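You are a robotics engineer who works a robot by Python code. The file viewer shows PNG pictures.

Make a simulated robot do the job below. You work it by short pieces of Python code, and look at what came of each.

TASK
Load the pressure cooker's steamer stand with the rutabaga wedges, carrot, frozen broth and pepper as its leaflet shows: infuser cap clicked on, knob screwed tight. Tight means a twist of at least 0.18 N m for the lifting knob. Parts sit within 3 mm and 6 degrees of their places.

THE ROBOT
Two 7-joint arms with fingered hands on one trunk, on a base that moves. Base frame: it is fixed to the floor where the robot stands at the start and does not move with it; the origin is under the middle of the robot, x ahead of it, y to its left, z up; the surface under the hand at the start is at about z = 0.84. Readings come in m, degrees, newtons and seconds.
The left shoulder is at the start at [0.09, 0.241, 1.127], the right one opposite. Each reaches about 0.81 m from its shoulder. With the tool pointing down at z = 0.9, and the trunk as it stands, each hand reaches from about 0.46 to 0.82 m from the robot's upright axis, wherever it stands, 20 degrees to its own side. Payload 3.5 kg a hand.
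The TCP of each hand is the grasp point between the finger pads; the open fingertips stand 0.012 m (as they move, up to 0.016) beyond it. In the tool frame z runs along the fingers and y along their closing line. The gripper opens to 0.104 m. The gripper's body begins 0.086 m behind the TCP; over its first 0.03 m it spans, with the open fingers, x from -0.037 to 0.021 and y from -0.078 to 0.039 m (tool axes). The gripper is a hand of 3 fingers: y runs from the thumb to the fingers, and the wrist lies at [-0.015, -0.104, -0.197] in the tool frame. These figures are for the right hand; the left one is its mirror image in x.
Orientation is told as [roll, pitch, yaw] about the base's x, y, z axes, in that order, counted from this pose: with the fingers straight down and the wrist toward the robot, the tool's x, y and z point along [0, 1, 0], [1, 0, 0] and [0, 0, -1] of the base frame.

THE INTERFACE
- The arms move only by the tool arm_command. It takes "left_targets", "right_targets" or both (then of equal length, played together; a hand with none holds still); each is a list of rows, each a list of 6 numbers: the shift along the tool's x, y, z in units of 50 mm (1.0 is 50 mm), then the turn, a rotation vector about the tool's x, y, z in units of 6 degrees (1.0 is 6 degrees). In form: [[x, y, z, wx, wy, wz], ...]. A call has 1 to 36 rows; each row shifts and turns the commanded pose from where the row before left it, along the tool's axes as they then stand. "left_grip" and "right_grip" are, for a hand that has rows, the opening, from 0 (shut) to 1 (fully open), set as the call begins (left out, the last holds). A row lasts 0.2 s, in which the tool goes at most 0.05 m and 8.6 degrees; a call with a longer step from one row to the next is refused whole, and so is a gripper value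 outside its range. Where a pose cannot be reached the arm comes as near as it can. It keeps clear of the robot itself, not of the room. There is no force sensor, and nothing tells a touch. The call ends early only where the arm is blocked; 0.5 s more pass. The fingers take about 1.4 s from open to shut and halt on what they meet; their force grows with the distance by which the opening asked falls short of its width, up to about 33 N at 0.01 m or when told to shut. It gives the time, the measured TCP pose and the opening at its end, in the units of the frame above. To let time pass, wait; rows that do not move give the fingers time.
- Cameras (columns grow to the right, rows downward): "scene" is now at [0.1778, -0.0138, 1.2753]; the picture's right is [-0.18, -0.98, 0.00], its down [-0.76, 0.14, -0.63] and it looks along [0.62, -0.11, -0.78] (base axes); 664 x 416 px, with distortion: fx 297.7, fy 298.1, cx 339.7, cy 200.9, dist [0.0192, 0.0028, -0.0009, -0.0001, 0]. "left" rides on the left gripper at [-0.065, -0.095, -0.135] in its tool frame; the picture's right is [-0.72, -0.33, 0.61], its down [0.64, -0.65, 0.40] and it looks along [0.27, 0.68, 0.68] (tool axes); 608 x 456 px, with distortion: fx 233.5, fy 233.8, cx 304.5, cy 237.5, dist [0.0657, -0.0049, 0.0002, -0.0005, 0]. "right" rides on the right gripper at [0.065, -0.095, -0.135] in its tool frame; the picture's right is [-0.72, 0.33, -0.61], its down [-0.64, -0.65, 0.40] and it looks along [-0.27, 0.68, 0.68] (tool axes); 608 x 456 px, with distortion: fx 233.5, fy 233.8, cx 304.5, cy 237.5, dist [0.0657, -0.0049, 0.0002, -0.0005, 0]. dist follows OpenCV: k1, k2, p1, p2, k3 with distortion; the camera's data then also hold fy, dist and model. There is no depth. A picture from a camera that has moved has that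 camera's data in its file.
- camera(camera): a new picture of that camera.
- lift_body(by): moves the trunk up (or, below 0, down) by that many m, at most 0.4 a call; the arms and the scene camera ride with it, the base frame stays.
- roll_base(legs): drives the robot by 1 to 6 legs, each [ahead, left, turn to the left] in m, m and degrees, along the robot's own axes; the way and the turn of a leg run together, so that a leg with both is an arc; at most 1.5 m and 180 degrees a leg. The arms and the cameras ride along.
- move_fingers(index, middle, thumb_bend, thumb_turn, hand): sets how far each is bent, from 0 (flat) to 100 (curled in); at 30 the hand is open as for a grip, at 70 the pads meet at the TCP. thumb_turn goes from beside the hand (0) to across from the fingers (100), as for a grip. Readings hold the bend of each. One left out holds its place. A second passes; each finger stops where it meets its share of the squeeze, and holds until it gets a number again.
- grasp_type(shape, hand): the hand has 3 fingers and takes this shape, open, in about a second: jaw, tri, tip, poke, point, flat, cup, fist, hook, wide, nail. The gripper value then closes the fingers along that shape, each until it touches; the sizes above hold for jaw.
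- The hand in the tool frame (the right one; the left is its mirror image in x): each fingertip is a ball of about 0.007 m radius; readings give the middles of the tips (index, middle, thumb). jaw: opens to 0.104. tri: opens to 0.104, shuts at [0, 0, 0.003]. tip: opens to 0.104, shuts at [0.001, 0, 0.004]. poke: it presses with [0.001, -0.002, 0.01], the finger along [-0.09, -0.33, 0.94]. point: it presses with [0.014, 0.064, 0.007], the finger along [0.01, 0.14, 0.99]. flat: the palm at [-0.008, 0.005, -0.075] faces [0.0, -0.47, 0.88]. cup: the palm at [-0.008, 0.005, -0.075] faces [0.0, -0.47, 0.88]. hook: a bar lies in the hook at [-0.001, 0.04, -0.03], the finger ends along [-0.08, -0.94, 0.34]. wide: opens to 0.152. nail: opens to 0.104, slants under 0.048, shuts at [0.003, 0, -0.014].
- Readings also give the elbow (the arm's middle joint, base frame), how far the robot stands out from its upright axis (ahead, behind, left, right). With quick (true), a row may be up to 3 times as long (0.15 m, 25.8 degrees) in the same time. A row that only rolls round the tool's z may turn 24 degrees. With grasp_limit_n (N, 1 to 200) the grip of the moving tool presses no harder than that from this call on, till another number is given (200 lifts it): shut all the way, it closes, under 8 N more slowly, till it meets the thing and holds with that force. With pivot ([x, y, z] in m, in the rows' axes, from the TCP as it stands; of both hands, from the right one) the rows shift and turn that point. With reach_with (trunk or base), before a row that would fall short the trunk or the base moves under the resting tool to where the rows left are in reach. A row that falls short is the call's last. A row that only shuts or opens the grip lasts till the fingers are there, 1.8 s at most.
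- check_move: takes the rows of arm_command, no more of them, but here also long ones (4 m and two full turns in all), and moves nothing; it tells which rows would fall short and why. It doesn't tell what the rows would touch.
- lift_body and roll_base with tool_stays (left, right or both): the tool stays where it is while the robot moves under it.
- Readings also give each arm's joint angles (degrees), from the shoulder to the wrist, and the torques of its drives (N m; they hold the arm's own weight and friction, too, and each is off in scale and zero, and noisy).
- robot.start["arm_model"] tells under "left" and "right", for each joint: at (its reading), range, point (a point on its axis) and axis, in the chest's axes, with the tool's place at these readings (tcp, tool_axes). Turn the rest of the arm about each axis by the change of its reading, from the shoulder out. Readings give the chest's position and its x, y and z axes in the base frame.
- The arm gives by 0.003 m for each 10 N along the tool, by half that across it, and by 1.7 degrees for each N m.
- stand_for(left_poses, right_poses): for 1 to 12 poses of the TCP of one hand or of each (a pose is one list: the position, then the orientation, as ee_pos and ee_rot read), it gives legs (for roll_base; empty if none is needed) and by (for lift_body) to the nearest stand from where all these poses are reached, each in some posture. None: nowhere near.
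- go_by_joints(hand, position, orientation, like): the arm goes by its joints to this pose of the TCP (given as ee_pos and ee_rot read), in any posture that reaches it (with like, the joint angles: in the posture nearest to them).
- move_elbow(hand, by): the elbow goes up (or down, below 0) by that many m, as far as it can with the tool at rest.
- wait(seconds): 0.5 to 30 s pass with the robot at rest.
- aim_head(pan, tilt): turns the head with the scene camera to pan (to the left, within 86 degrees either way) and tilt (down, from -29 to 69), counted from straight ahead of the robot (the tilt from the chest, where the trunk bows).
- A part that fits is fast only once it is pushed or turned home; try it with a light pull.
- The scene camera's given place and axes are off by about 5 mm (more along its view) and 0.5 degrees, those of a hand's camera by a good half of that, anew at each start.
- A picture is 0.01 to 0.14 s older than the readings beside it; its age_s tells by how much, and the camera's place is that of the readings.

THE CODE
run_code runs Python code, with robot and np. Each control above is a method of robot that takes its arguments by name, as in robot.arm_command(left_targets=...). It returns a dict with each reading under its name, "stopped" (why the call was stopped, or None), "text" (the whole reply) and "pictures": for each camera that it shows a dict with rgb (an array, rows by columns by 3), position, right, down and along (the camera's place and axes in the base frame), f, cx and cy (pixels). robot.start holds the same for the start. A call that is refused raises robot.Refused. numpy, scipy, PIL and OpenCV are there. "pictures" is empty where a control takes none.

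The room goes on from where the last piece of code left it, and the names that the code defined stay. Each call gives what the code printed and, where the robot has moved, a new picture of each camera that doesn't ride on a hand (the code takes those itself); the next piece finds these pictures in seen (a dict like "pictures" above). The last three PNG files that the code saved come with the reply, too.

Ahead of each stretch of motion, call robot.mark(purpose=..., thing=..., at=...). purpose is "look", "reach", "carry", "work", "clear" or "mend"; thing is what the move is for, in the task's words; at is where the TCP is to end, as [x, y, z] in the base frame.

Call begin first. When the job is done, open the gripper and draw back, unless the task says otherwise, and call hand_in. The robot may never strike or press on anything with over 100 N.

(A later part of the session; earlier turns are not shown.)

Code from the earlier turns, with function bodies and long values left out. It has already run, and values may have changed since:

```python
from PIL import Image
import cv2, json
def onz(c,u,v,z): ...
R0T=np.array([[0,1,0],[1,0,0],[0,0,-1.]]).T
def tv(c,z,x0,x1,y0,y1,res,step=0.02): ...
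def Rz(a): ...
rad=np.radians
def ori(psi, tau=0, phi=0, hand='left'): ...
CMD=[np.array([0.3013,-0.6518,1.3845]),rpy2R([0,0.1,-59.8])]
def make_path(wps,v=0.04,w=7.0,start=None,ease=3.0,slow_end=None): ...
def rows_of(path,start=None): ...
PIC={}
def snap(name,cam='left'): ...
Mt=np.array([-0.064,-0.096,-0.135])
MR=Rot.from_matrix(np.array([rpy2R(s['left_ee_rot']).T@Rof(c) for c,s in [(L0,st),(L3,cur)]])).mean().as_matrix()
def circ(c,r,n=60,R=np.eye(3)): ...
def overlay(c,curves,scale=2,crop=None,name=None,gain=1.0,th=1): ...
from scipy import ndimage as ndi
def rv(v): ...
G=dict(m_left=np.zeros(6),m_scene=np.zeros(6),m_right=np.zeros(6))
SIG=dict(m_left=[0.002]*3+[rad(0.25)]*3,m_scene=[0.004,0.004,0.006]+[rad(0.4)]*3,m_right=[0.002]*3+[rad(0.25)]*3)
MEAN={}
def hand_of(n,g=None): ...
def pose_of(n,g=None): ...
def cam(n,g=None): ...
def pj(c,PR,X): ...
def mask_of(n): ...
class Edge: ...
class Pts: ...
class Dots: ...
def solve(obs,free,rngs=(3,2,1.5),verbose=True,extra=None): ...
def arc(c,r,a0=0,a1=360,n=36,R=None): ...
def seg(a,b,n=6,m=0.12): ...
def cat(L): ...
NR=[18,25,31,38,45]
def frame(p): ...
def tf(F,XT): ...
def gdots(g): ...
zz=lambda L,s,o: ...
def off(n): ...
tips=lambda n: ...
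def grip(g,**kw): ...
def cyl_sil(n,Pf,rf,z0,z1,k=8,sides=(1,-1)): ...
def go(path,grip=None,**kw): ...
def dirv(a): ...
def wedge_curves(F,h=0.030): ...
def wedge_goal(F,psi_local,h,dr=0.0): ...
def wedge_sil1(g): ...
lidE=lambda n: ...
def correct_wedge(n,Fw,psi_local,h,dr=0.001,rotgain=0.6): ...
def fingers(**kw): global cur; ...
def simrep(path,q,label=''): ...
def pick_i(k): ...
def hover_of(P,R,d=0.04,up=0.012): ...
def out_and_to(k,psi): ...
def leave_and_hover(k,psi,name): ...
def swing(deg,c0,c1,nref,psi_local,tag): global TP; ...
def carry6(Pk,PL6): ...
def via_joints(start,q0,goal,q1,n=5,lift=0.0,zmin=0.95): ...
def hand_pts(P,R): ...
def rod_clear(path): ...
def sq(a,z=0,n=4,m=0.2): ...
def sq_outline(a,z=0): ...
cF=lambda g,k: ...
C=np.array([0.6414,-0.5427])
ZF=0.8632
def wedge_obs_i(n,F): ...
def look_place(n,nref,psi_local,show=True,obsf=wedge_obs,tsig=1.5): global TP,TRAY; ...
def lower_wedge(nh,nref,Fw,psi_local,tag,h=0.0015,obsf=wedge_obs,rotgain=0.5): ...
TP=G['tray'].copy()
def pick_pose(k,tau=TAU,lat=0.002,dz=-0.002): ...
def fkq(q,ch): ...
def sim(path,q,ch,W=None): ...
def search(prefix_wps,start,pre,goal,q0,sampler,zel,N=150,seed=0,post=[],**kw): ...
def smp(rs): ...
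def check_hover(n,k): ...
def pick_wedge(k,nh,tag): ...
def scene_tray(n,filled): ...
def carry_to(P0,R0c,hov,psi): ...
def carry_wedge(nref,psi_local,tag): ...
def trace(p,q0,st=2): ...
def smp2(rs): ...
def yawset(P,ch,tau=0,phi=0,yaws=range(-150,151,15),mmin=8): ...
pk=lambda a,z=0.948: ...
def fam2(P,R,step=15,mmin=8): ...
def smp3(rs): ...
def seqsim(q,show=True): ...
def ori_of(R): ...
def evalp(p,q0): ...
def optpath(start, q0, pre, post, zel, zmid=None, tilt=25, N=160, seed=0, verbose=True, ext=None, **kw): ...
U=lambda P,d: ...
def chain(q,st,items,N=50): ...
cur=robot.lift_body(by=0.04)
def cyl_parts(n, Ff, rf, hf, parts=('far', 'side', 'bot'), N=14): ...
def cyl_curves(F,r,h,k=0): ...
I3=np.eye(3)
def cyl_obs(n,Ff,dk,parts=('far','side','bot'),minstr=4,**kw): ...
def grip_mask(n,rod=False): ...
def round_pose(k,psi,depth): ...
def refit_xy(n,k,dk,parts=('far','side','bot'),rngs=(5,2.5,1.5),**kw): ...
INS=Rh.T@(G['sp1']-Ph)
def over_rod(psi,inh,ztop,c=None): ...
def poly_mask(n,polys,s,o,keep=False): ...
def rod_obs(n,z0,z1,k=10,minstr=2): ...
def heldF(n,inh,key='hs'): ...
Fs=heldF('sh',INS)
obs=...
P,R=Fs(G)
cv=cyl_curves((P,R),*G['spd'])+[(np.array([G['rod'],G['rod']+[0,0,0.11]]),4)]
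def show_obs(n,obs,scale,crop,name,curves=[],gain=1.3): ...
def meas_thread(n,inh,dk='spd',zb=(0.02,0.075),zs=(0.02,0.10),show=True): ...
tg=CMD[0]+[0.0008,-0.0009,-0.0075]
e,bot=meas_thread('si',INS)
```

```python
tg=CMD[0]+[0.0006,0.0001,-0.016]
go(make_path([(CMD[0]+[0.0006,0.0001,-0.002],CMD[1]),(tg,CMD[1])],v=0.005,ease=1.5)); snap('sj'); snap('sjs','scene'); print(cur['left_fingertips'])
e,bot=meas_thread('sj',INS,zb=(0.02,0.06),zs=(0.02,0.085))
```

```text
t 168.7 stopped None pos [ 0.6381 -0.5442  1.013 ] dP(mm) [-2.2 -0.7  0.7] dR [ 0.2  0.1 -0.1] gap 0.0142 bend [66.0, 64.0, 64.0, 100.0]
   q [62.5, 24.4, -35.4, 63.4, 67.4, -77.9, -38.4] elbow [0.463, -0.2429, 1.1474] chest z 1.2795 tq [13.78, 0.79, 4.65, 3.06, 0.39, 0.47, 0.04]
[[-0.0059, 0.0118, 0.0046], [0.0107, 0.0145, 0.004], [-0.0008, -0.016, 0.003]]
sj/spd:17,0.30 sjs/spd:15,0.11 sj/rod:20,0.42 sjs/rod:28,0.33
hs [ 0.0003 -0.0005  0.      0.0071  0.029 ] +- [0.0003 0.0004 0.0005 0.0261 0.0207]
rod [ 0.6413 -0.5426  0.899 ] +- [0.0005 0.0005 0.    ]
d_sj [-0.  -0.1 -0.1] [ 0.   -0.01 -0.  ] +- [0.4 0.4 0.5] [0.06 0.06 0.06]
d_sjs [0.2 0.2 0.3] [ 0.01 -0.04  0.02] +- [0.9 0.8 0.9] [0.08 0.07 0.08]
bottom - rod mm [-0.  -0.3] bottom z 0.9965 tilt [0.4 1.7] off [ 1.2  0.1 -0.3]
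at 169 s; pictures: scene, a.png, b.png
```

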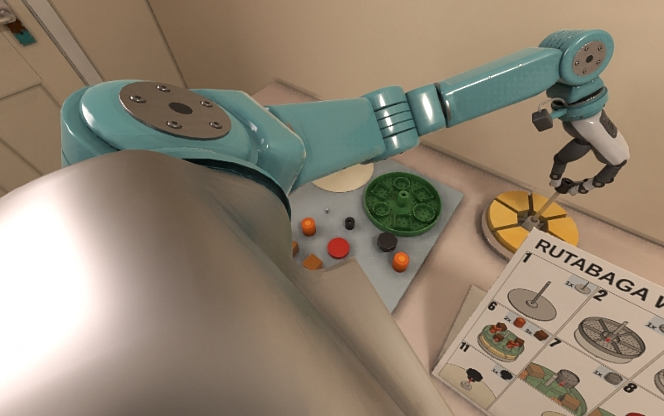

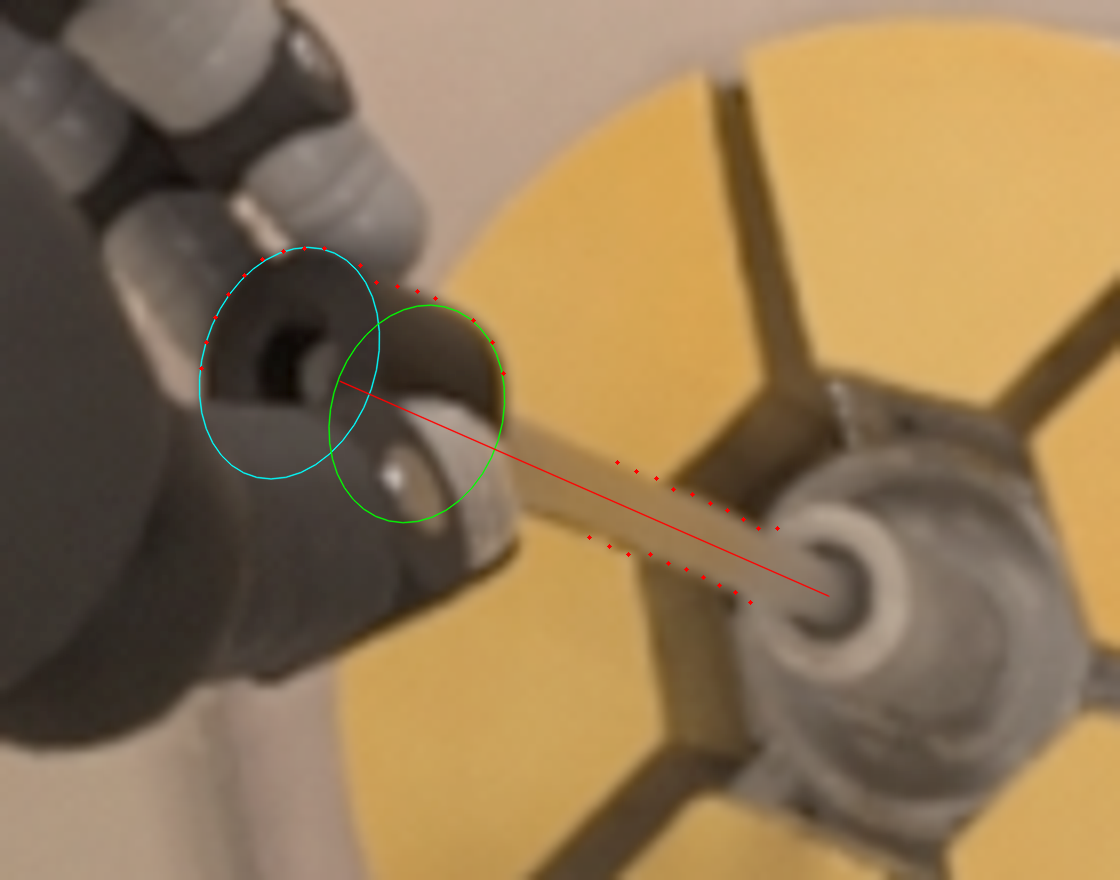

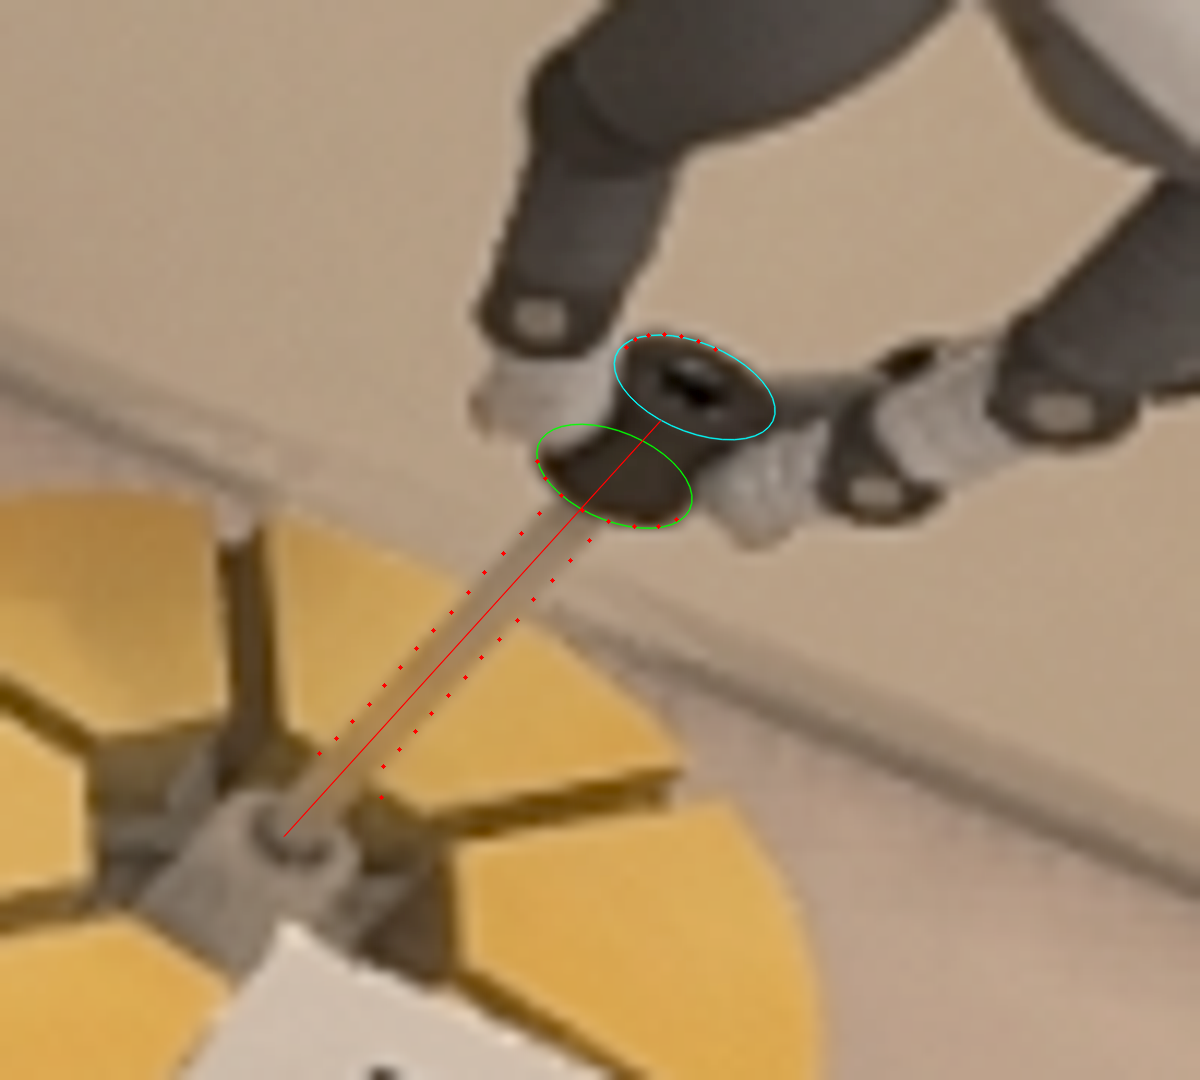

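```python
PIN=np.array([0.0027,-0.0005,0.004]); Cc=np.r_[C,0]+[0.0005,0,0]
def on_rod(z,psi,tau,pin=PIN): R=ori(psi,tau); return Cc+[0,0,z]-R@pin,R
z0=(CMD[0]+CMD[1]@PIN)[2]; N=20; tt=np.arange(1,N+1)/N
zs=z0+(0.9130-z0)*(tt-np.sin(2*np.pi*tt)/(2*np.pi)*0.6)
sm=lambda x:(lambda u:u*u*(3-2*u))(np.clip(x,0,1))
e0=CMD[0]-on_rod(z0,-90,0)[0]
p=[]
for t,z in zip(tt,zs):
    s=sm((0.998-z)/(0.998-0.935)); P,R=on_rod(z,-90+30*sm((1.005-z)/(1.005-0.915)),26*s); p.append((P+e0*(1-sm(t*2)),R))
    print(round(z,3),round(26*s),end=' | ')
print(); simrep(p,cur['left_joint angles'],'down'); print(np.abs(np.array(rows_of(p))[:,3:]).max()*6)
go(p,grip=0,grasp_limit_n=3.5); snap('sd'); snap('sds','scene'); print(cur['left_fingertips'])
cv=cyl_curves((np.r_[C,0.9195],I3),*G['spd'])+[(np.array([[*C,0.899],[*C,1.0085]]),4)]
overlay(cam('sd'),cv+tips('sd'),6,(230,200,430,380),'a.png',gain=1.3); overlay(cam('sds'),cv+tips('sd'),10,(490,140,610,250),'b.png',gain=1.3)
```

```text
1.006 0 | 1.004 0 | 1.001 0 | 0.998 0 | 0.994 0 | 0.988 2 | 0.982 4 | 0.976 8 | 0.968 12 | 0.961 17 | 0.953 21 | 0.946 24 | 0.939 26 | 0.933 26 | 0.928 26 | 0.923 26 | 0.92 26 | 0.917 26 | 0.915 26 | 0.913 26 | 
down 20 rows end [ 54.  21. -28.  47.  71. -65. -22.] margin 37 (j6) err 0.000 arm-leaflet 0.190 hand-leaflet 0.152 elbow zmin 1.11 elbow r 0.43 min|j6| 65
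4.645042781038834
t 173.0 stopped None pos [ 0.6402 -0.5437  0.9187] dP(mm) [-1.4 -0.2  0.9] dR [ 0.09  0.05 -0.2 ] gap 0.013 bend [65.0, 64.0, 65.0, 100.0]
   q [54.3, 20.3, -27.0, 46.6, 70.7, -65.7, -22.3] elbow [0.4457, -0.2457, 1.1132] chest z 1.2795 tq [13.62, 2.45, 3.95, 2.71, 0.15, 0.65, -0.1]
[[-0.0061, 0.0126, 0.0049], [0.0113, 0.0148, 0.0036], [-0.0008, -0.016, 0.003]]
at 173 s; pictures: scene, a.png, b.png
```

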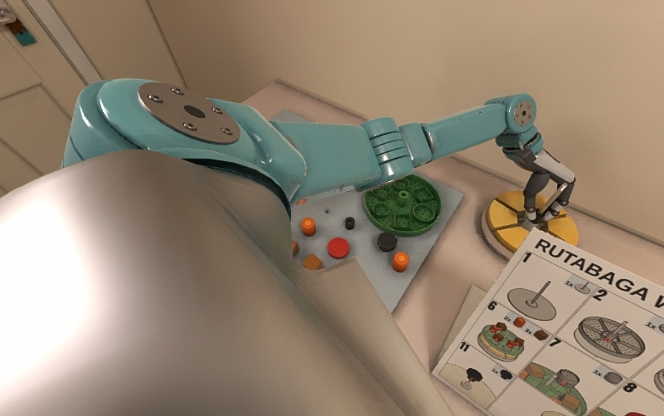

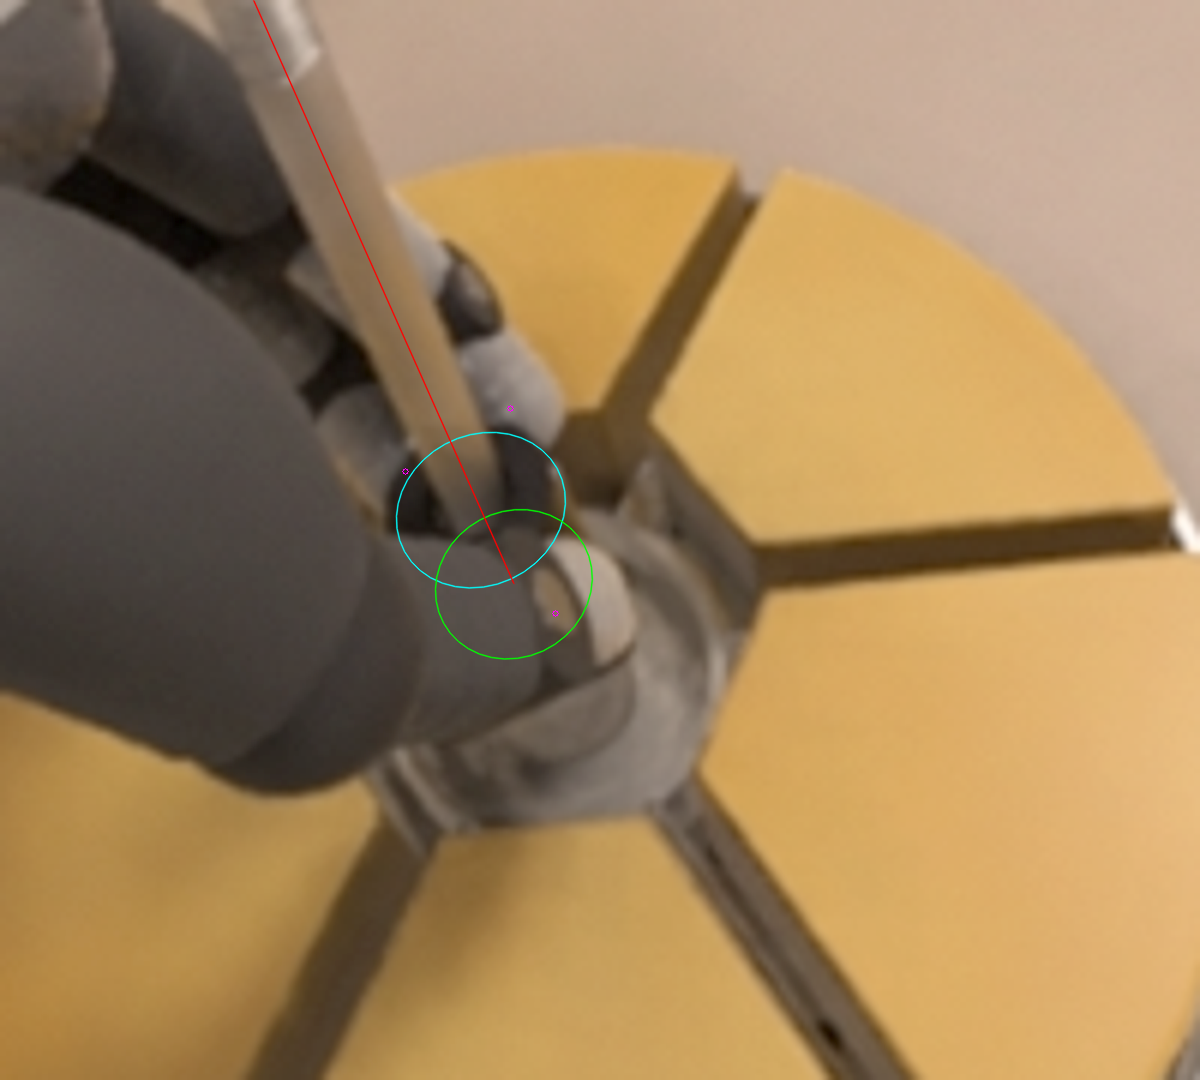

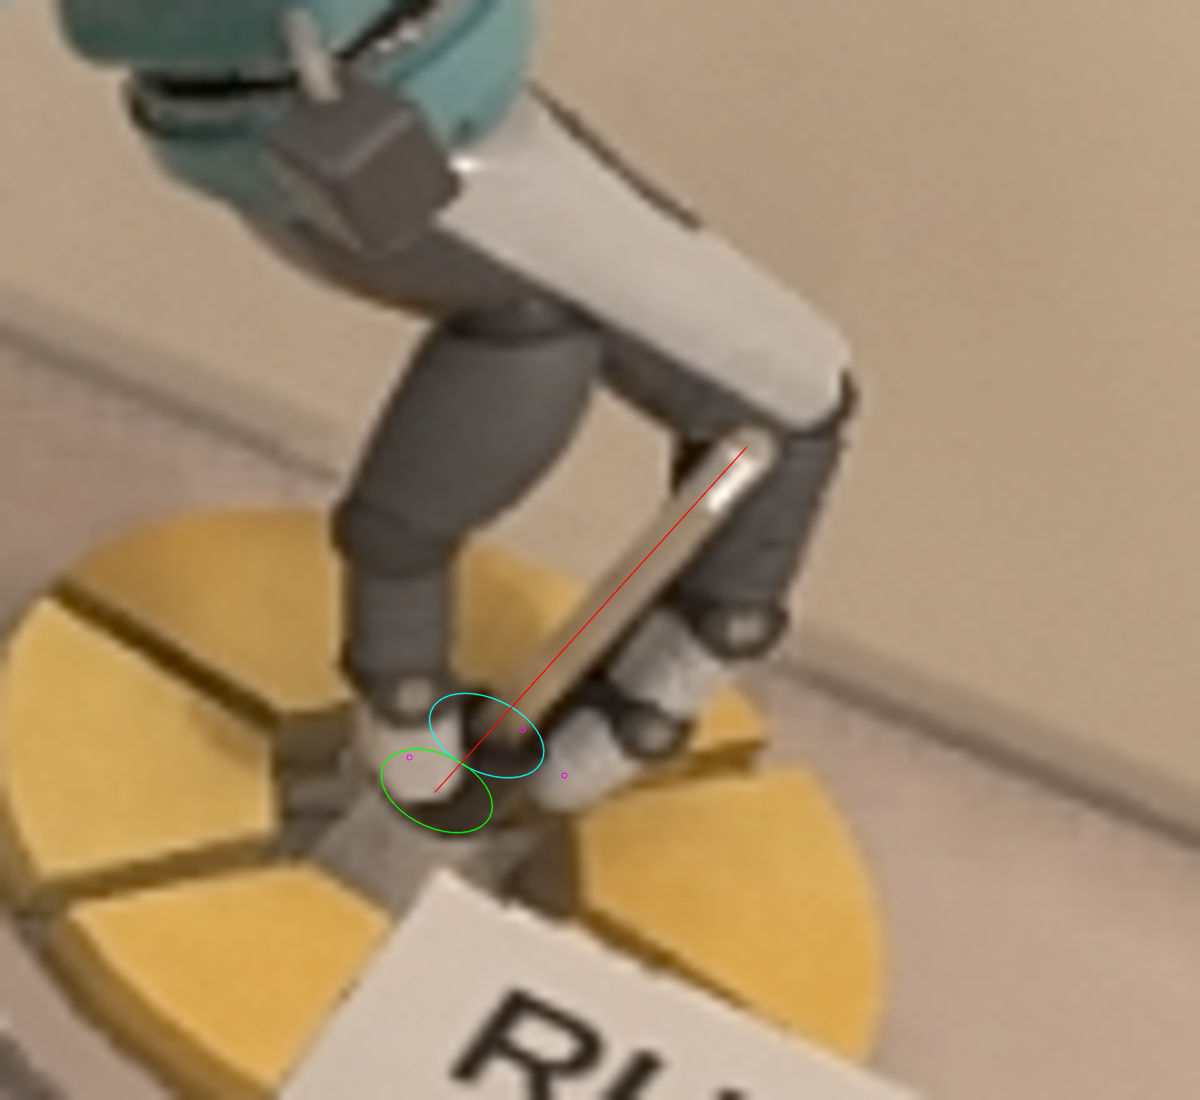

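```python
def hand_spheres(gap):
    y=gap/2+0.007; ky=0.036+0.62*gap/2+0.008      # knuckle line
    S=[]
    for x0,x1 in ((-0.0065,-0.014),(0.011,0.012)):
        pts=[(x0,y,0.004,0.0075),((x0+x1)/2,ky-0.004,-0.022,0.010),(x1,0.028,-0.066,0.012)]
        for a,b in zip(pts[:-1],pts[1:]): S+=[np.array(a)*(1-t)+np.array(b)*t for t in np.linspace(0,1,4)]
    pts=[(0,-y,0.003,0.008),(-0.002,-y-0.010,-0.014,0.009),(-0.004,-0.027-0.3*gap/2,-0.045,0.012),(-0.005,-0.026-0.15*gap/2,-0.07,0.016),(-0.005,-0.03,-0.095,0.014)]
    for a,b in zip(pts[:-1],pts[1:]): S+=[np.array(a)*(1-t)+np.array(b)*t for t in np.linspace(0,1,3)]
    for x in (-0.009,0.008,0.022):
        for t in np.linspace(0,1,5): S.append([x,0.022-0.08*t,-0.078-0.06*t,0.013])
    S.append([-0.072,-0.108,-0.147,0.028])
    return np.array(S)
def rodgap(path,gap):
    S=hand_spheres(gap); out=[]
    for P,R in path:
        X=P+S[:,:3]@R.T; d=np.hypot(np.linalg.norm(X[:,:2]-C,axis=1),np.maximum(0,X[:,2]-1.0085))-S[:,3]-0.004; out.append(d.min())
    return np.round(np.array(out)*1000).astype(int)
P0,R0c=CMD[0].copy(),CMD[1].copy(); GH=G['greenhub'].copy(); print(GH)
H=(GH+[0,0,0.034],ori(-72))
pre=[(P0+0.028*dirv(30)+[0,0,0.022],R0c),(P0+0.058*dirv(38)+[0,0,0.04],R0c)]
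p,qe=optpath((P0,R0c),cur['left_joint angles'],pre,[H],1.08,zmid=(0.96,0.95),N=120,tilt=15,v=0.036,ease=3)
print(rodgap(p,0.036)); simrep(p,cur['left_joint angles'],'to green'); assert qe[1]<65 and rodgap(p,0.036).min()>3
robot.mark(purpose='clear',thing='first spacer',at=list(map(float,pre[1][0])))
grip(0.37,grasp_limit_n=200); snap('sr')
robot.mark(purpose='reach',thing='green tray',at=list(map(float,GH-[0,0,0.005])))
go(p); snap('t0'); snap('t0s','scene'); print(cur['left_fingertips'])
overlay(cam('sr'),cyl_curves((np.r_[C,0.9195],I3),*G['spd'])+tips('sr'),6,(230,200,430,380),'b.png',gain=1.3)
overlay(cam('t0'),[(circ(GH,0.011),0)]+tips('t0'),4,(200,150,520,456),'a.png',gain=1.4)
```

```text
[ 0.5837 -0.2782  0.8913]
cost 24.0 rows 13 [  1.  59.  -1. 105.  76. -61. -30.] m32 step 11 leaf 0.196 Ez 1.119 [ -1   2 -13   3   1  -2   3  -8   5  -1]
[ 12  17  31  43  46  57  84 115 148 180 196 203 205]
to green 13 rows end [  1.  59.  -1. 105.  76. -61. -30.] margin 32 (j6) err 0.000 arm-leaflet 0.197 hand-leaflet 0.181 elbow zmin 1.11 elbow r 0.43 min|j6| 60
t 174.5 stopped None pos [ 0.6403 -0.5426  0.9186] dP(mm) [-1.3  0.9  0.8] dR [ 0.31  0.06 -0.2 ] gap 0.0345 bend [55.0, 55.0, 56.0, 100.0]
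   q [54.3, 20.3, -26.9, 46.5, 70.6, -65.7, -22.4] elbow [0.4457, -0.2457, 1.1132] chest z 1.2795 tq [13.43, 1.05, 3.62, 3.45, 0.69, 0.26, 0.07]
t 177.4 stopped None pos [ 0.5829 -0.277   0.9258] dP(mm) [-0.8  1.2  0.5] dR [-0.03  0.1  -0.1 ] gap 0.0345 bend [55.0, 55.0, 56.0, 100.0]
   q [1.1, 59.5, -1.1, 104.9, 76.7, -60.3, -29.6] elbow [0.3546, 0.0106, 1.1235] chest z 1.2789 tq [4.66, 9.28, 6.53, 2.3, 0.38, 0.51, 0.1]
[[-0.0057, 0.0263, 0.0044], [0.0103, 0.0264, 0.0042], [0.0, -0.0276, 0.0037]]
at 177 s; pictures: scene, b.png, a.png
```

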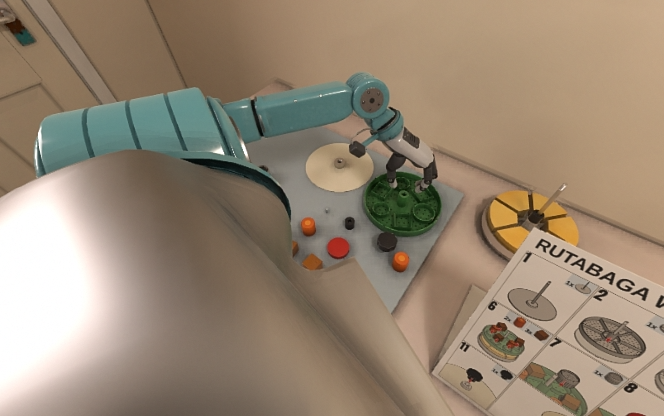

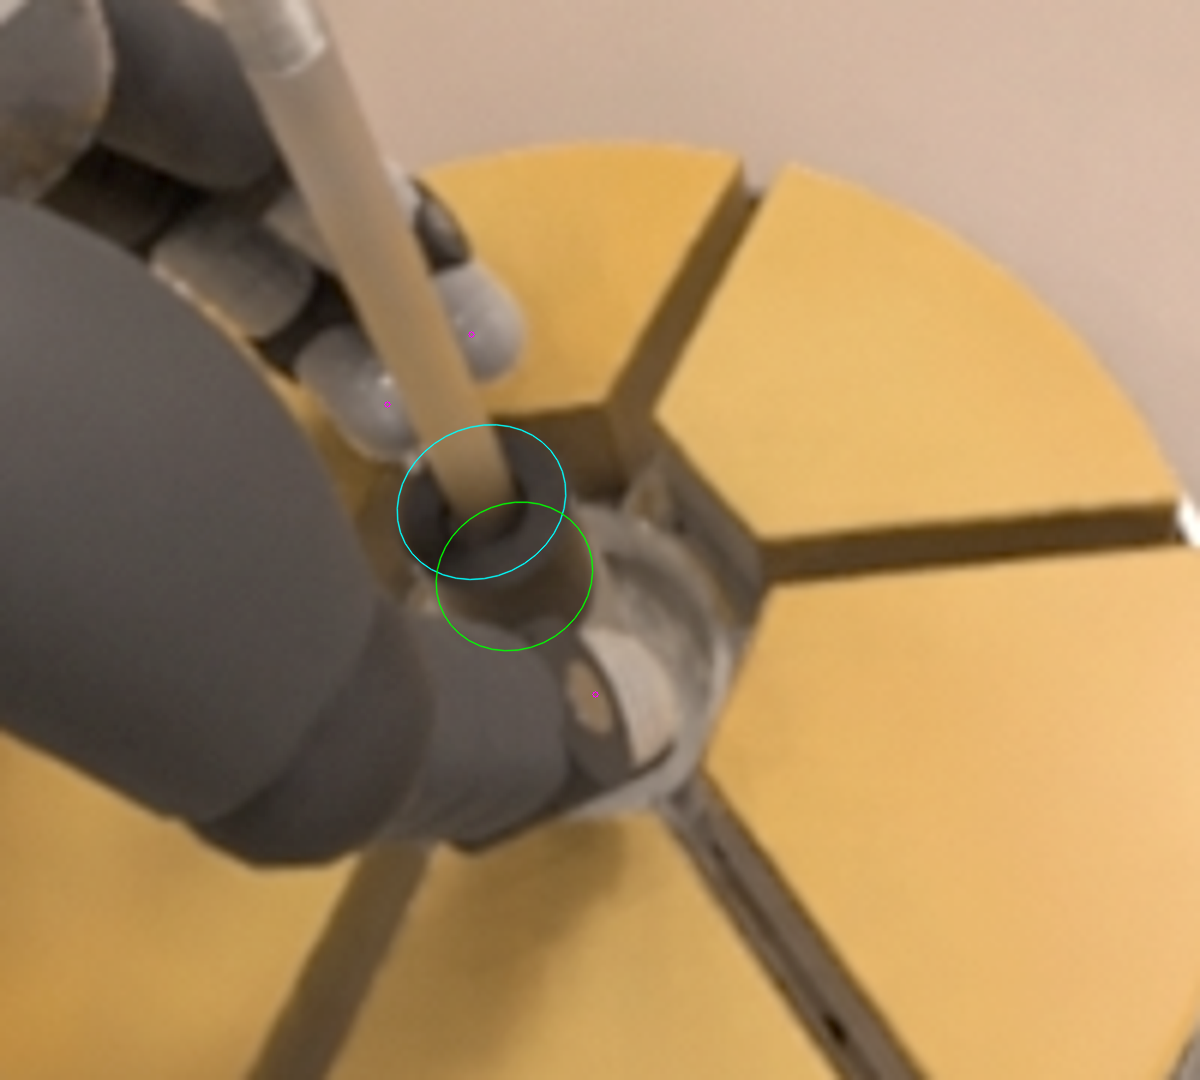

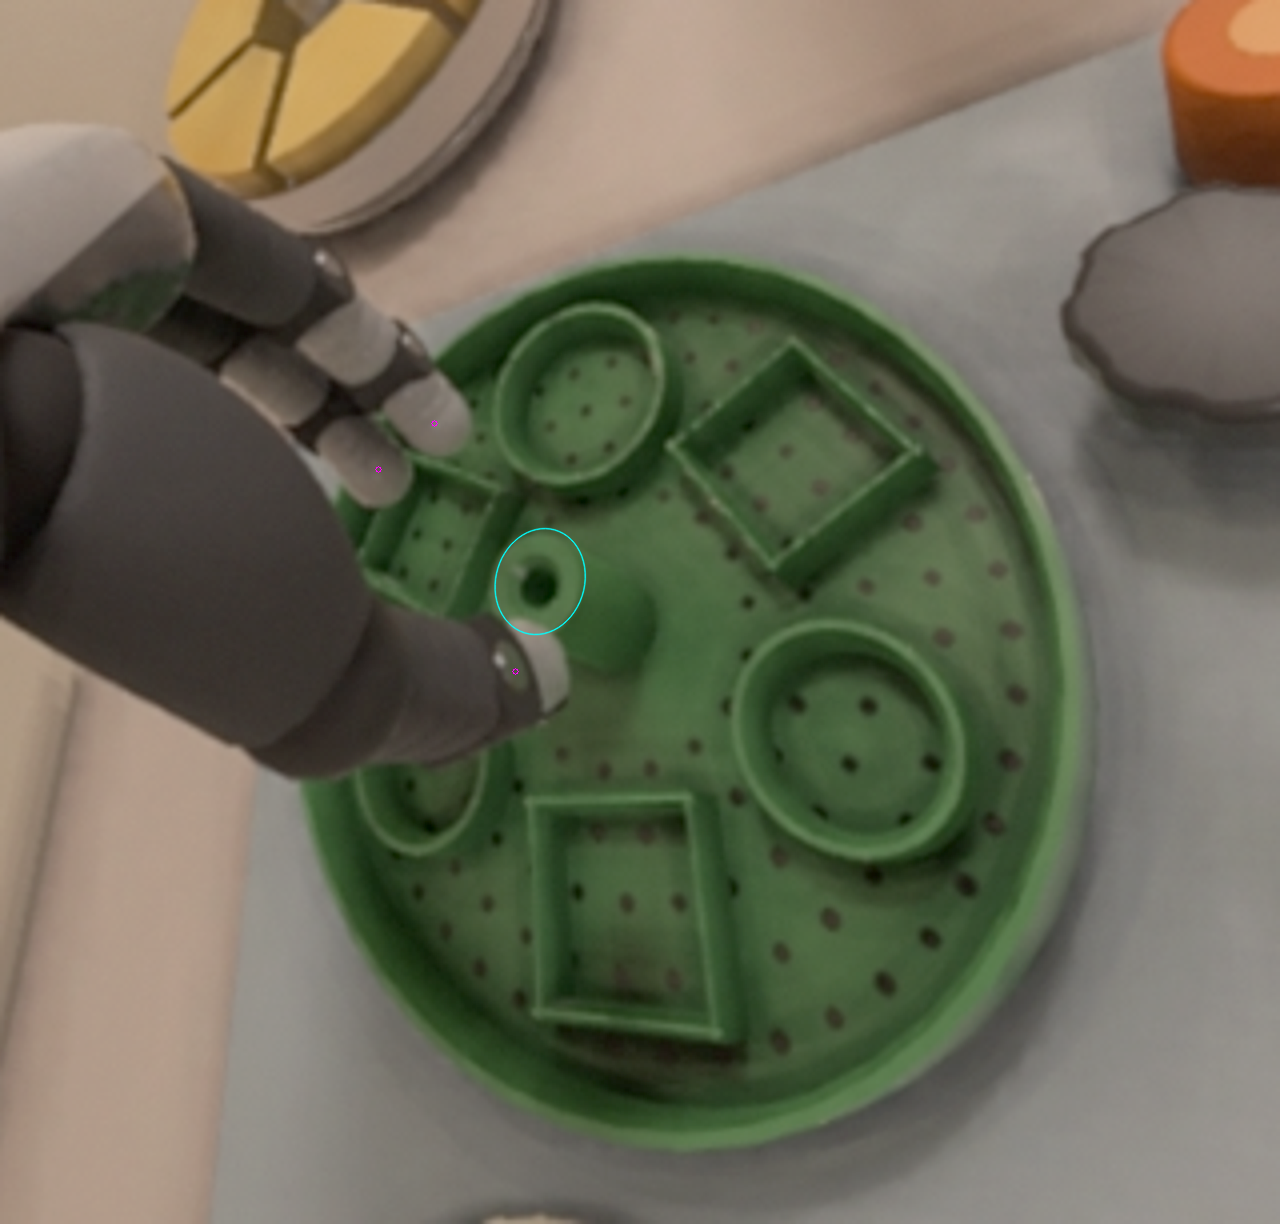

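```python
class Ridge:
    def __init__(s,n,f,sig=0.4,name='ridge',minstr=2.0,w=1.3,sign=1): s.n,s.f,s.sig,s.name,s.minstr,s.w,s.sign=n,f,sig,name,minstr,w,sign
    def update(s,g,rng):
        X,T=s.f(g); c=PIC[s.n]; PR=pose_of(s.n,g); uv=pj(c,PR,X); t=pj(c,PR,X+T*1e-4)-uv; t/=np.linalg.norm(t,axis=1,keepdims=True)+1e-12
        nr=np.c_[-t[:,1],t[:,0]]; k=int(round(s.w/0.125)); x=np.arange(-rng-s.w,rng+s.w+0.01,0.125)
        if 'sl' not in c: c['sl']=ndi.spline_filter(ndi.gaussian_filter(c['rgb'].astype(float)@[0.3,0.5,0.2],0.5))
        pr=0
        for a in (-1,0,1):
            p=uv[:,None]+x[None,:,None]*nr[:,None]+a*t[:,None]; pr=pr+ndi.map_coordinates(c['sl'],[p[...,1],p[...,0]],prefilter=False,mode='nearest')/3
        sc=s.sign*(pr[:,k:-k]-0.5*(pr[:,:-2*k]+pr[:,2*k:])); xs=x[k:-k]; j=sc.argmax(1); m=mask_of(s.n); h,w=m.shape; iu=np.clip(np.round(uv).astype(int),0,[w-1,h-1])
        s.ok=(j>0)&(j<len(xs)-1)&(sc.max(1)>s.minstr)&(m[iu[:,1],iu[:,0]]>0); s.e=uv+xs[j][:,None]*nr; s.nr=nr
    def res(s,g,PR):
        X,_=s.f(g); return (((pj(PIC[s.n],PR,X)-s.e)*s.nr).sum(1)/s.sig)[s.ok]
# gs: pocket radius, wall height, square half side, small r, large r, rim r, rim height, hub height
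G['gs']=np.array([0.054,0.011,0.0175,0.0178,0.0225,0.089,0.018,0.0355])
def pocket_xt(g,k,n=5):
    s=g['gs']; Fk=(s[0]*dirv(60*k)+[0,0,s[1]],Rz(rad(60*k)))
    return tf(Fk,sq(s[2],0,n,0.15)) if k%2 else tf(Fk,arc([0,0,0],s[4] if k==0 else s[3],n=4*n))
def green_xt(g,ks=range(6),rim=True):
    L=[pocket_xt(g,k) for k in ks]
    if rim: L.append(arc([0,0,g['gs'][6]],g['gs'][5],n=60))
    return cat(L)
def green_curves(F,g=None):
    s=(g or G)['gs']; L=[circ([0,0,s[6]],s[5]),circ([0,0,s[7]],0.011)]
    for k in range(6):
        c=s[0]*dirv(60*k)+[0,0,s[1]]; L.append(sq_outline(s[2])@Rz(rad(60*k)).T+c if k%2 else circ(c,s[4] if k==0 else s[3],30))
    return [x@F[1].T+F[0] for x in L]
G['gt']=np.r_[GH[:2],0.8558,rad(-100),0,0]; SIG['gt']=[0.01,0.01,0.003,1,1e-4,1e-4]; MEAN['gt']=G['gt'].copy()
grip_mask('t0')
pk_uv=zz([(793,342),(922,450),(775,568),(670,447),(527,798),(693,795),(720,1033),(537,1015)],4,(200,150))
for u in pk_uv: 
    X=onz(cam('t0'),*u,0.867)-GH; print(np.round(X[:2],4),round(np.hypot(*X[:2]),4),round(np.degrees(np.arctan2(X[1],X[0])),1))
im=tv(cam('t0'),0.8558,GH[0]-0.1,GH[0]+0.1,GH[1]-0.1,GH[1]+0.1,0.0002); (im if hasattr(im,'save') else Image.fromarray(im)).save('b.png')
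overlay(cam('t0'),green_curves(frame(G['gt'])),4,(200,150,520,456),'a.png',gain=1.4); print(G['gr_r'],G['gr_p'],NR,G['gr_s'])
```

```text
[-0.0601 -0.043 ] 0.0739 -144.4
[-0.0746 -0.01  ] 0.0753 -172.4
[-0.041   0.0037] 0.0412 174.8
[-0.0268 -0.03  ] 0.0402 -131.8
[0.0251 0.0351] 0.0432 54.5
[-0.0123  0.0407] 0.0426 106.8
[-0.0067  0.0764] 0.0767 95.0
[0.0299 0.0718] 0.0778 67.4
[0.0318 0.0438 0.0558 0.0677 0.0787] [0.1735 0.186  0.0497 0.0812 0.1033] [18, 25, 31, 38, 45] [0.0895 0.0133 0.025  0.0095 0.0355 0.0111 0.0112]
at 177 s; pictures: b.png, a.png
```

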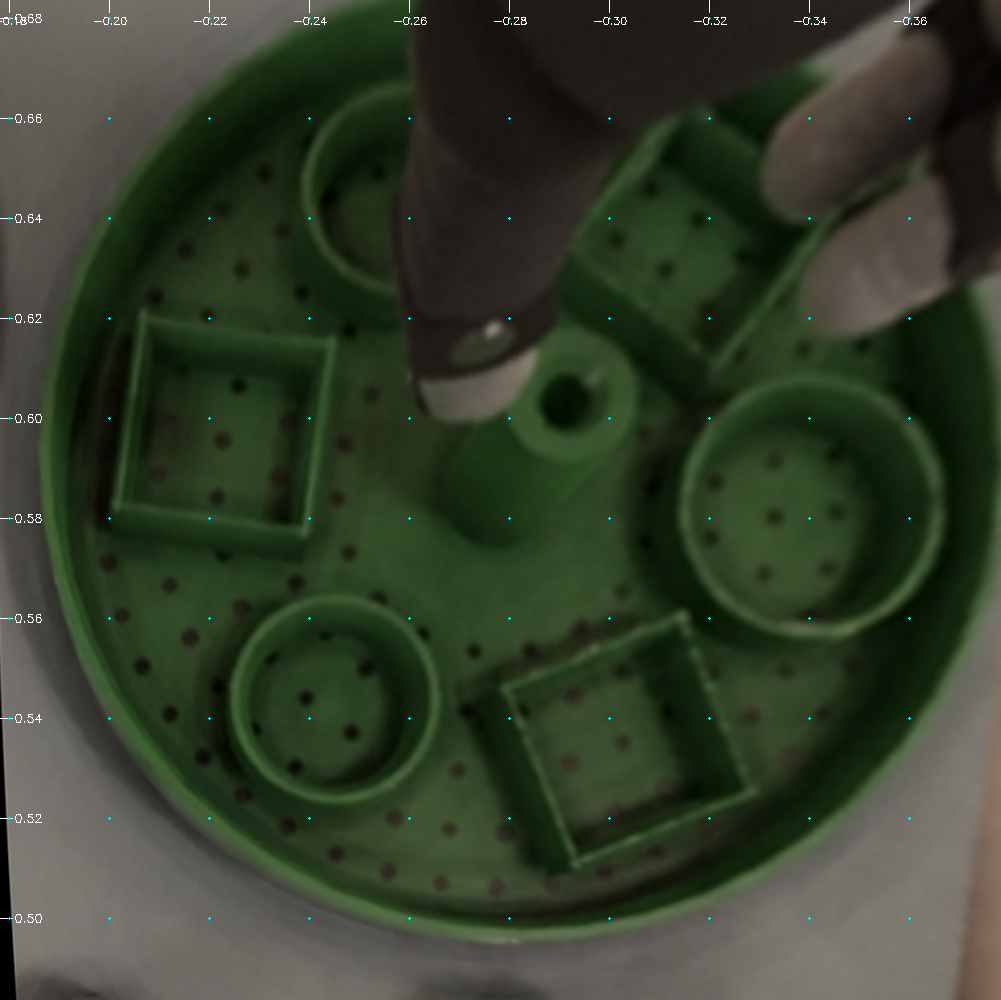

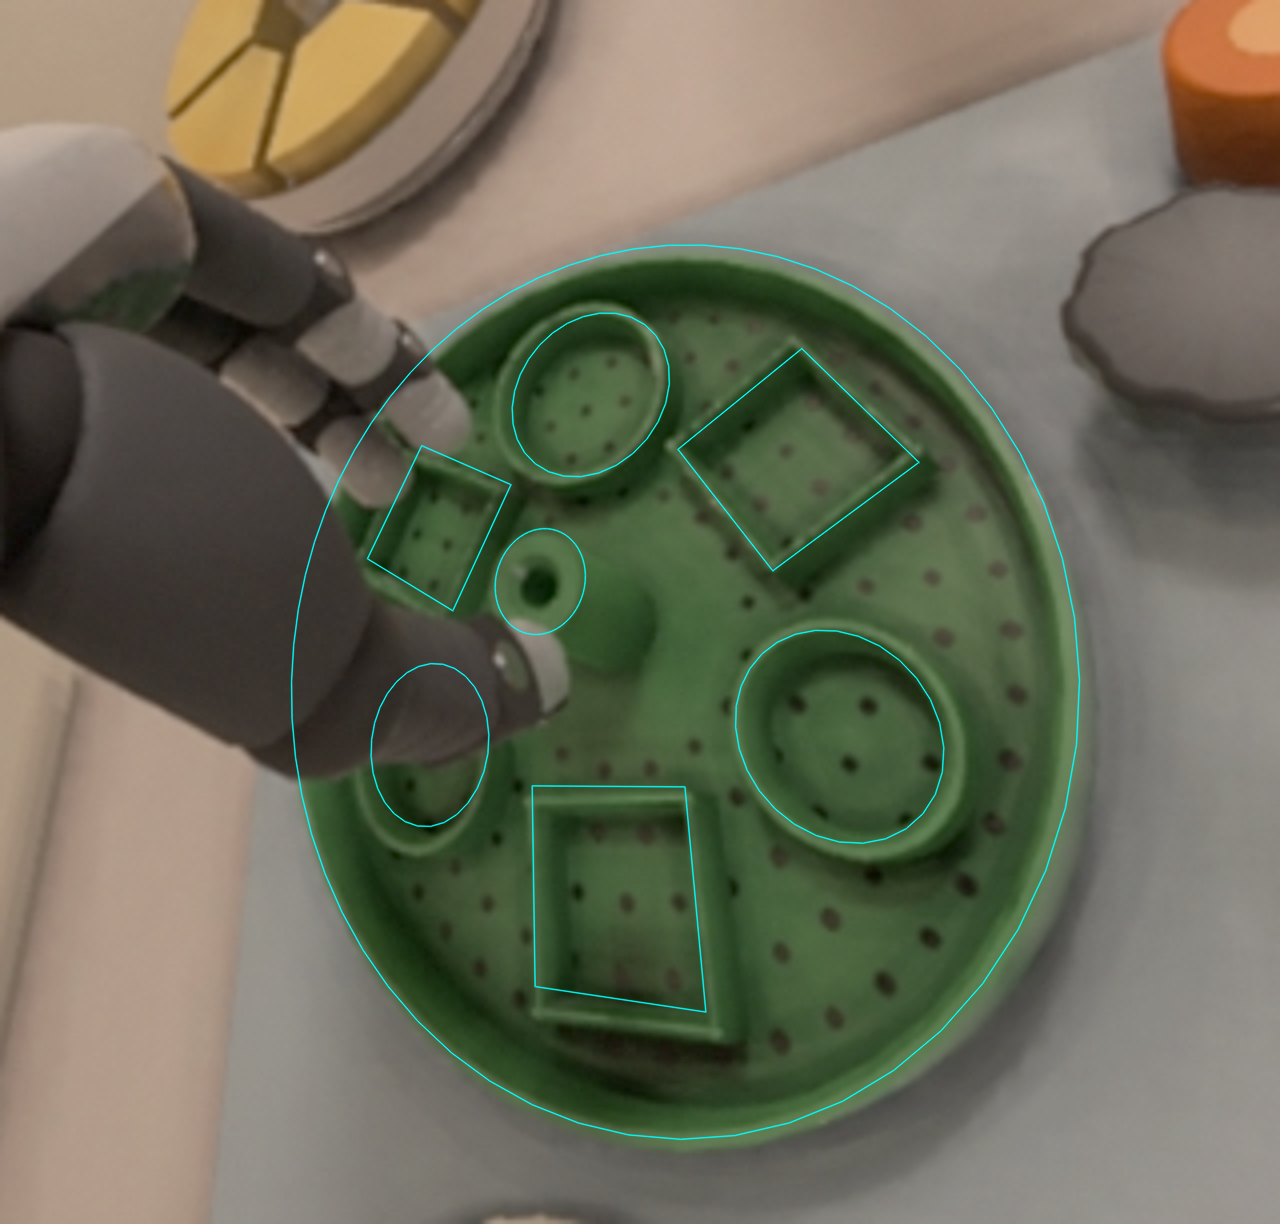

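```python
def hand_mask(n,rod=False):
    grip_mask(n,rod); c=PIC[n]; t=pj(c,(Mt,MR),np.array(c['state']['left_fingertips'])); I=lambda p:tuple(int(round(x)) for x in p); m=c['mask']
    cv2.line(m,(255,215),I(t[0]),0,26); cv2.line(m,(245,232),I(t[1]),0,26); cv2.line(m,(250,305),I(0.45*np.array([265,322])+0.55*t[2]+[0,4]),0,50)
hand_mask('t0')
G['gs']=np.array([0.0555,0.0115,0.018,0.019,0.0238,0.0878,0.0155,0.0355]); G['gt'][3]=rad(-98.8)
SIG['gs']=[0.003]*7+[1e-5]; MEAN['gs']=G['gs'].copy(); SIG['gt']=[0.01,0.01,0.001,1,1e-4,1e-4]
gF_=lambda g:frame(g['gt'])
obs=[Ridge('t0',lambda g:tf(gF_(g),green_xt(g)),minstr=1.5),Ridge('shs',lambda g:tf(gF_(g),green_xt(g)),minstr=1.5,w=1.1),
     Edge('t0',lambda g:tf(gF_(g),arc([0,0,g['gs'][7]],0.0108,-40,110,10)),name='hub',minstr=1.0,sig=0.6)]
PIC['shs'].pop('mask',None); solve(obs,['gt','gs','d_t0','d_shs'],rngs=(3,2,1.5))
B=Dots('t0',None,bs=1.3,thr=0.6).B; X=np.array([onz(cam('t0'),*u,G['gt'][2]) for u in B]); F=frame(G['gt']); Xl=(X-F[0])@F[1]; r=np.hypot(Xl[:,0],Xl[:,1]); a=np.arctan2(Xl[:,1],Xl[:,0])
ph=[]
for r0,nk in zip(G['gr_r'],NR):
    s_=abs(r-r0)<0.002; z=np.exp(1j*nk*a[s_]).mean(); ph.append(np.angle(z)/nk); print(r0,nk,s_.sum(),round(abs(z),2),round(np.angle(z)/nk,4),np.median(r[s_]).round(4))
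show_obs('t0',obs,4,(200,150,520,456),'a.png',green_curves(frame(G['gt'])),1.4)
```

```text
t0/ridge:140,0.22 shs/ridge:179,0.32 t0/hub:10,0.28
gt [ 0.5862 -0.2784  0.8548 -1.7098 -0.     -0.    ] +- [0.0006 0.0005 0.0006 0.0013 0.0001 0.0001]
gs [0.0566 0.0103 0.018  0.0191 0.024  0.0894 0.0152 0.0355] +- [0.0001 0.0004 0.0001 0.0001 0.0001 0.0002 0.0004 0.    ]
d_t0 [-0.1 -0.   0.3] [0.06 0.02 0.02] +- [0.5 0.5 0.4] [0.05 0.06 0.06]
d_shs [ 0.3  0.1 -0.2] [ 0.01  0.03 -0.06] +- [0.9 0.8 0.9] [0.07 0.06 0.08]
0.031823870829327416 18 15 0.7 0.1736 0.0324
0.04382453292205793 25 25 0.24 -0.0771 0.0441
0.055784583519547196 31 26 0.83 0.0461 0.0565
0.06774758069045904 38 28 0.81 -0.0826 0.0682
0.07871904758808343 45 38 0.52 -0.0295 0.0795
at 177 s; pictures: a.png
```

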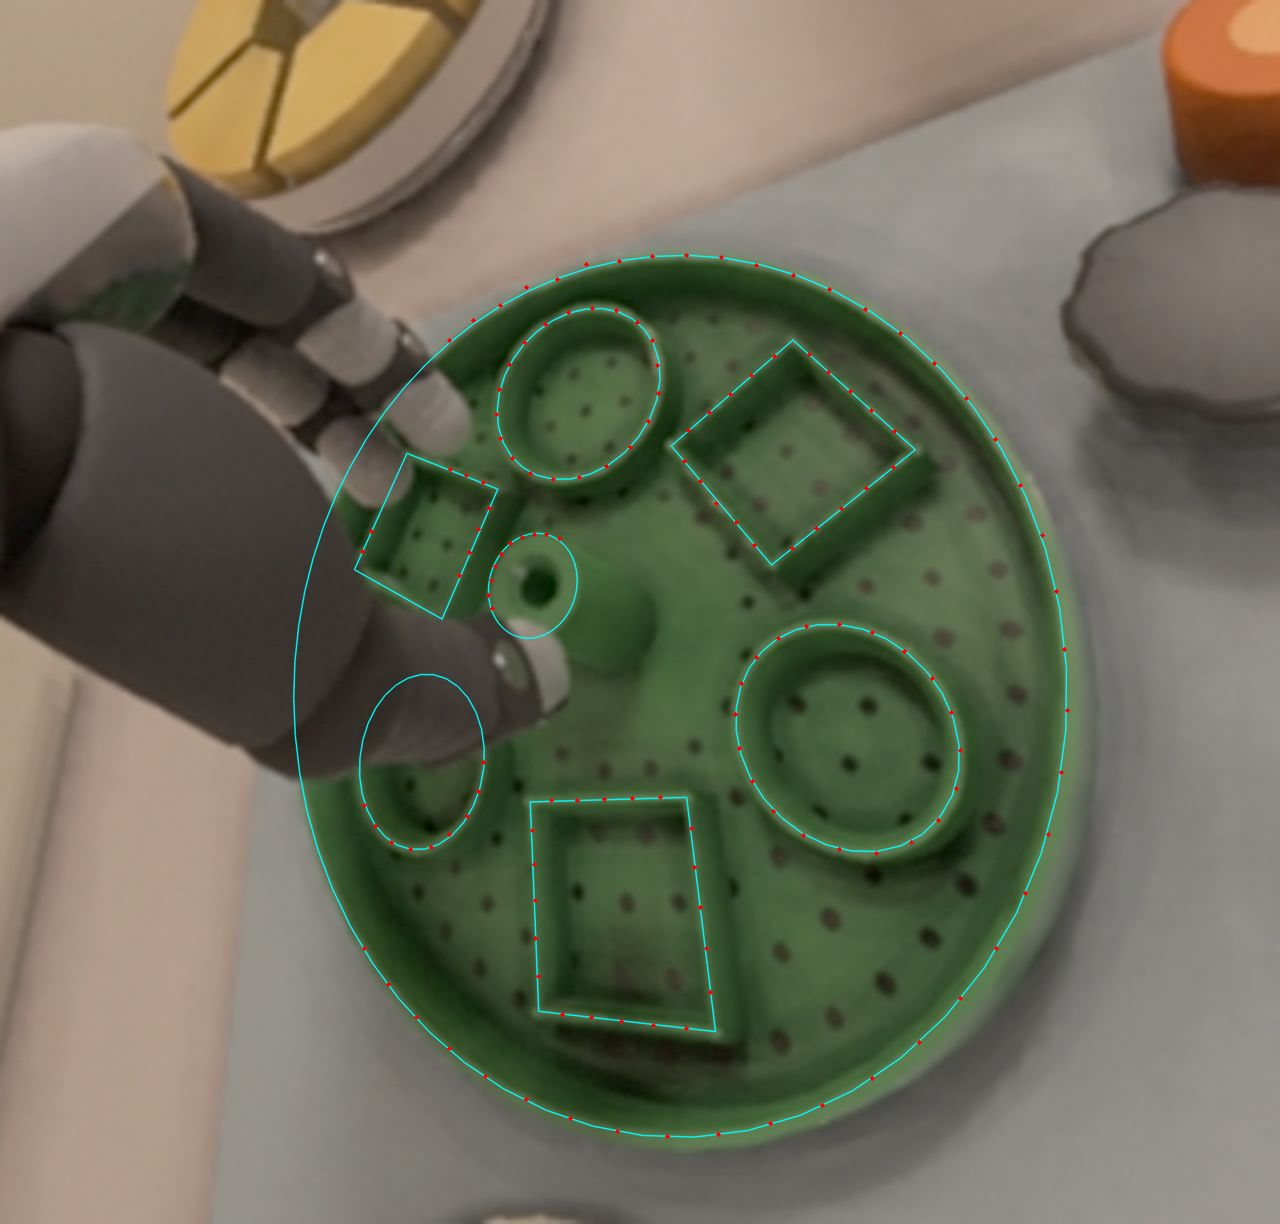

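```python
SIG['gs']=[0.003]*7+[0.001]; G['gt'][:3]=[0.5848,-0.2778,0.857]; G['gs'][:]=[0.056,0.0103,0.0178,0.0189,0.0237,0.0883,0.0152,0.0345]; SIG['gt']=[0.01,0.01,0.003,1,1e-4,1e-4]
hand_mask('e0'); hand_mask('s0')
obs=[Ridge('t0',lambda g:tf(gF_(g),green_xt(g,rim=False)),minstr=1.5),Ridge('t0',lambda g:tf(gF_(g),green_xt(g,[])),minstr=1.5,sig=0.8,name='rim'),Ridge('shs',lambda g:tf(gF_(g),green_xt(g)),minstr=1.5,w=1.1,sig=0.8),
     Edge('t0',lambda g:tf(gF_(g),arc([0,0,g['gs'][7]],0.0108,-40,110,10)),name='hub',minstr=1.0,sig=0.6),
     Dots('t0',lambda g:gdots(g)@gF_(g)[1].T+gF_(g)[0],bs=1.3,thr=0.6),
     Pts('t0',lambda g:gF_(g)[0]+[0,0,g['gs'][7]],zz([(535,584)],4,(200,150)),sig=0.8,name='hole')]
solve(obs,['gt','gs','d_t0','d_shs'],rngs=(3,2,1.5))
show_obs('t0',obs,4,(200,150,520,456),'a.png',green_curves(frame(G['gt'])),1.4)
print('yaw',np.degrees(G['gt'][3]))
# grey tray yaw from the wedge gaps in the last pictures at the rod
def wedge_gap_obs(n,key='tray'):
    def f(g):
        F=frame(g[key]); L=[seg(0.038*dirv(60*k)+[0,0,0.026],0.08*dirv(60*k)+[0,0,0.026],6,0) for k in range(6)]; return tf(F,cat(L))
    return Ridge(n,f,sign=-1,w=6,minstr=8,sig=1.5)
hand_mask('sr'); overlay(cam('sr'),[(wedge_curves(wedge_goal((np.r_[C,ZF],Rz(TP[3])),a,0))[0],1) for a in range(30,360,60)],3.5,(230,170,520,456),'b.png',gain=1.2); print(np.degrees(TP[3]))
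```

```text
t0/ridge:98,0.18 t0/rim:42,0.42 shs/ridge:179,0.38 t0/hub:10,0.22 t0/dots:184,0.40 t0/hole:2,0.53
gt [ 0.5847 -0.2776  0.856  -1.7088 -0.     -0.    ] +- [0.0005 0.0005 0.0005 0.0012 0.0001 0.0001]
gs [0.0559 0.0116 0.0178 0.0189 0.0238 0.0883 0.0167 0.036 ] +- [0.0001 0.0001 0.     0.0001 0.0001 0.0001 0.0003 0.0003]
d_t0 [-0.3 -0.1  0.2] [0.03 0.04 0.01] +- [0.5 0.5 0.5] [0.05 0.05 0.06]
d_shs [ 1.3  0.6 -0.8] [0.03 0.01 0.01] +- [0.8 0.8 0.9] [0.08 0.07 0.08]
yaw -97.90614350519624
-230.5712023613671
at 177 s; pictures: a.png, b.png
```

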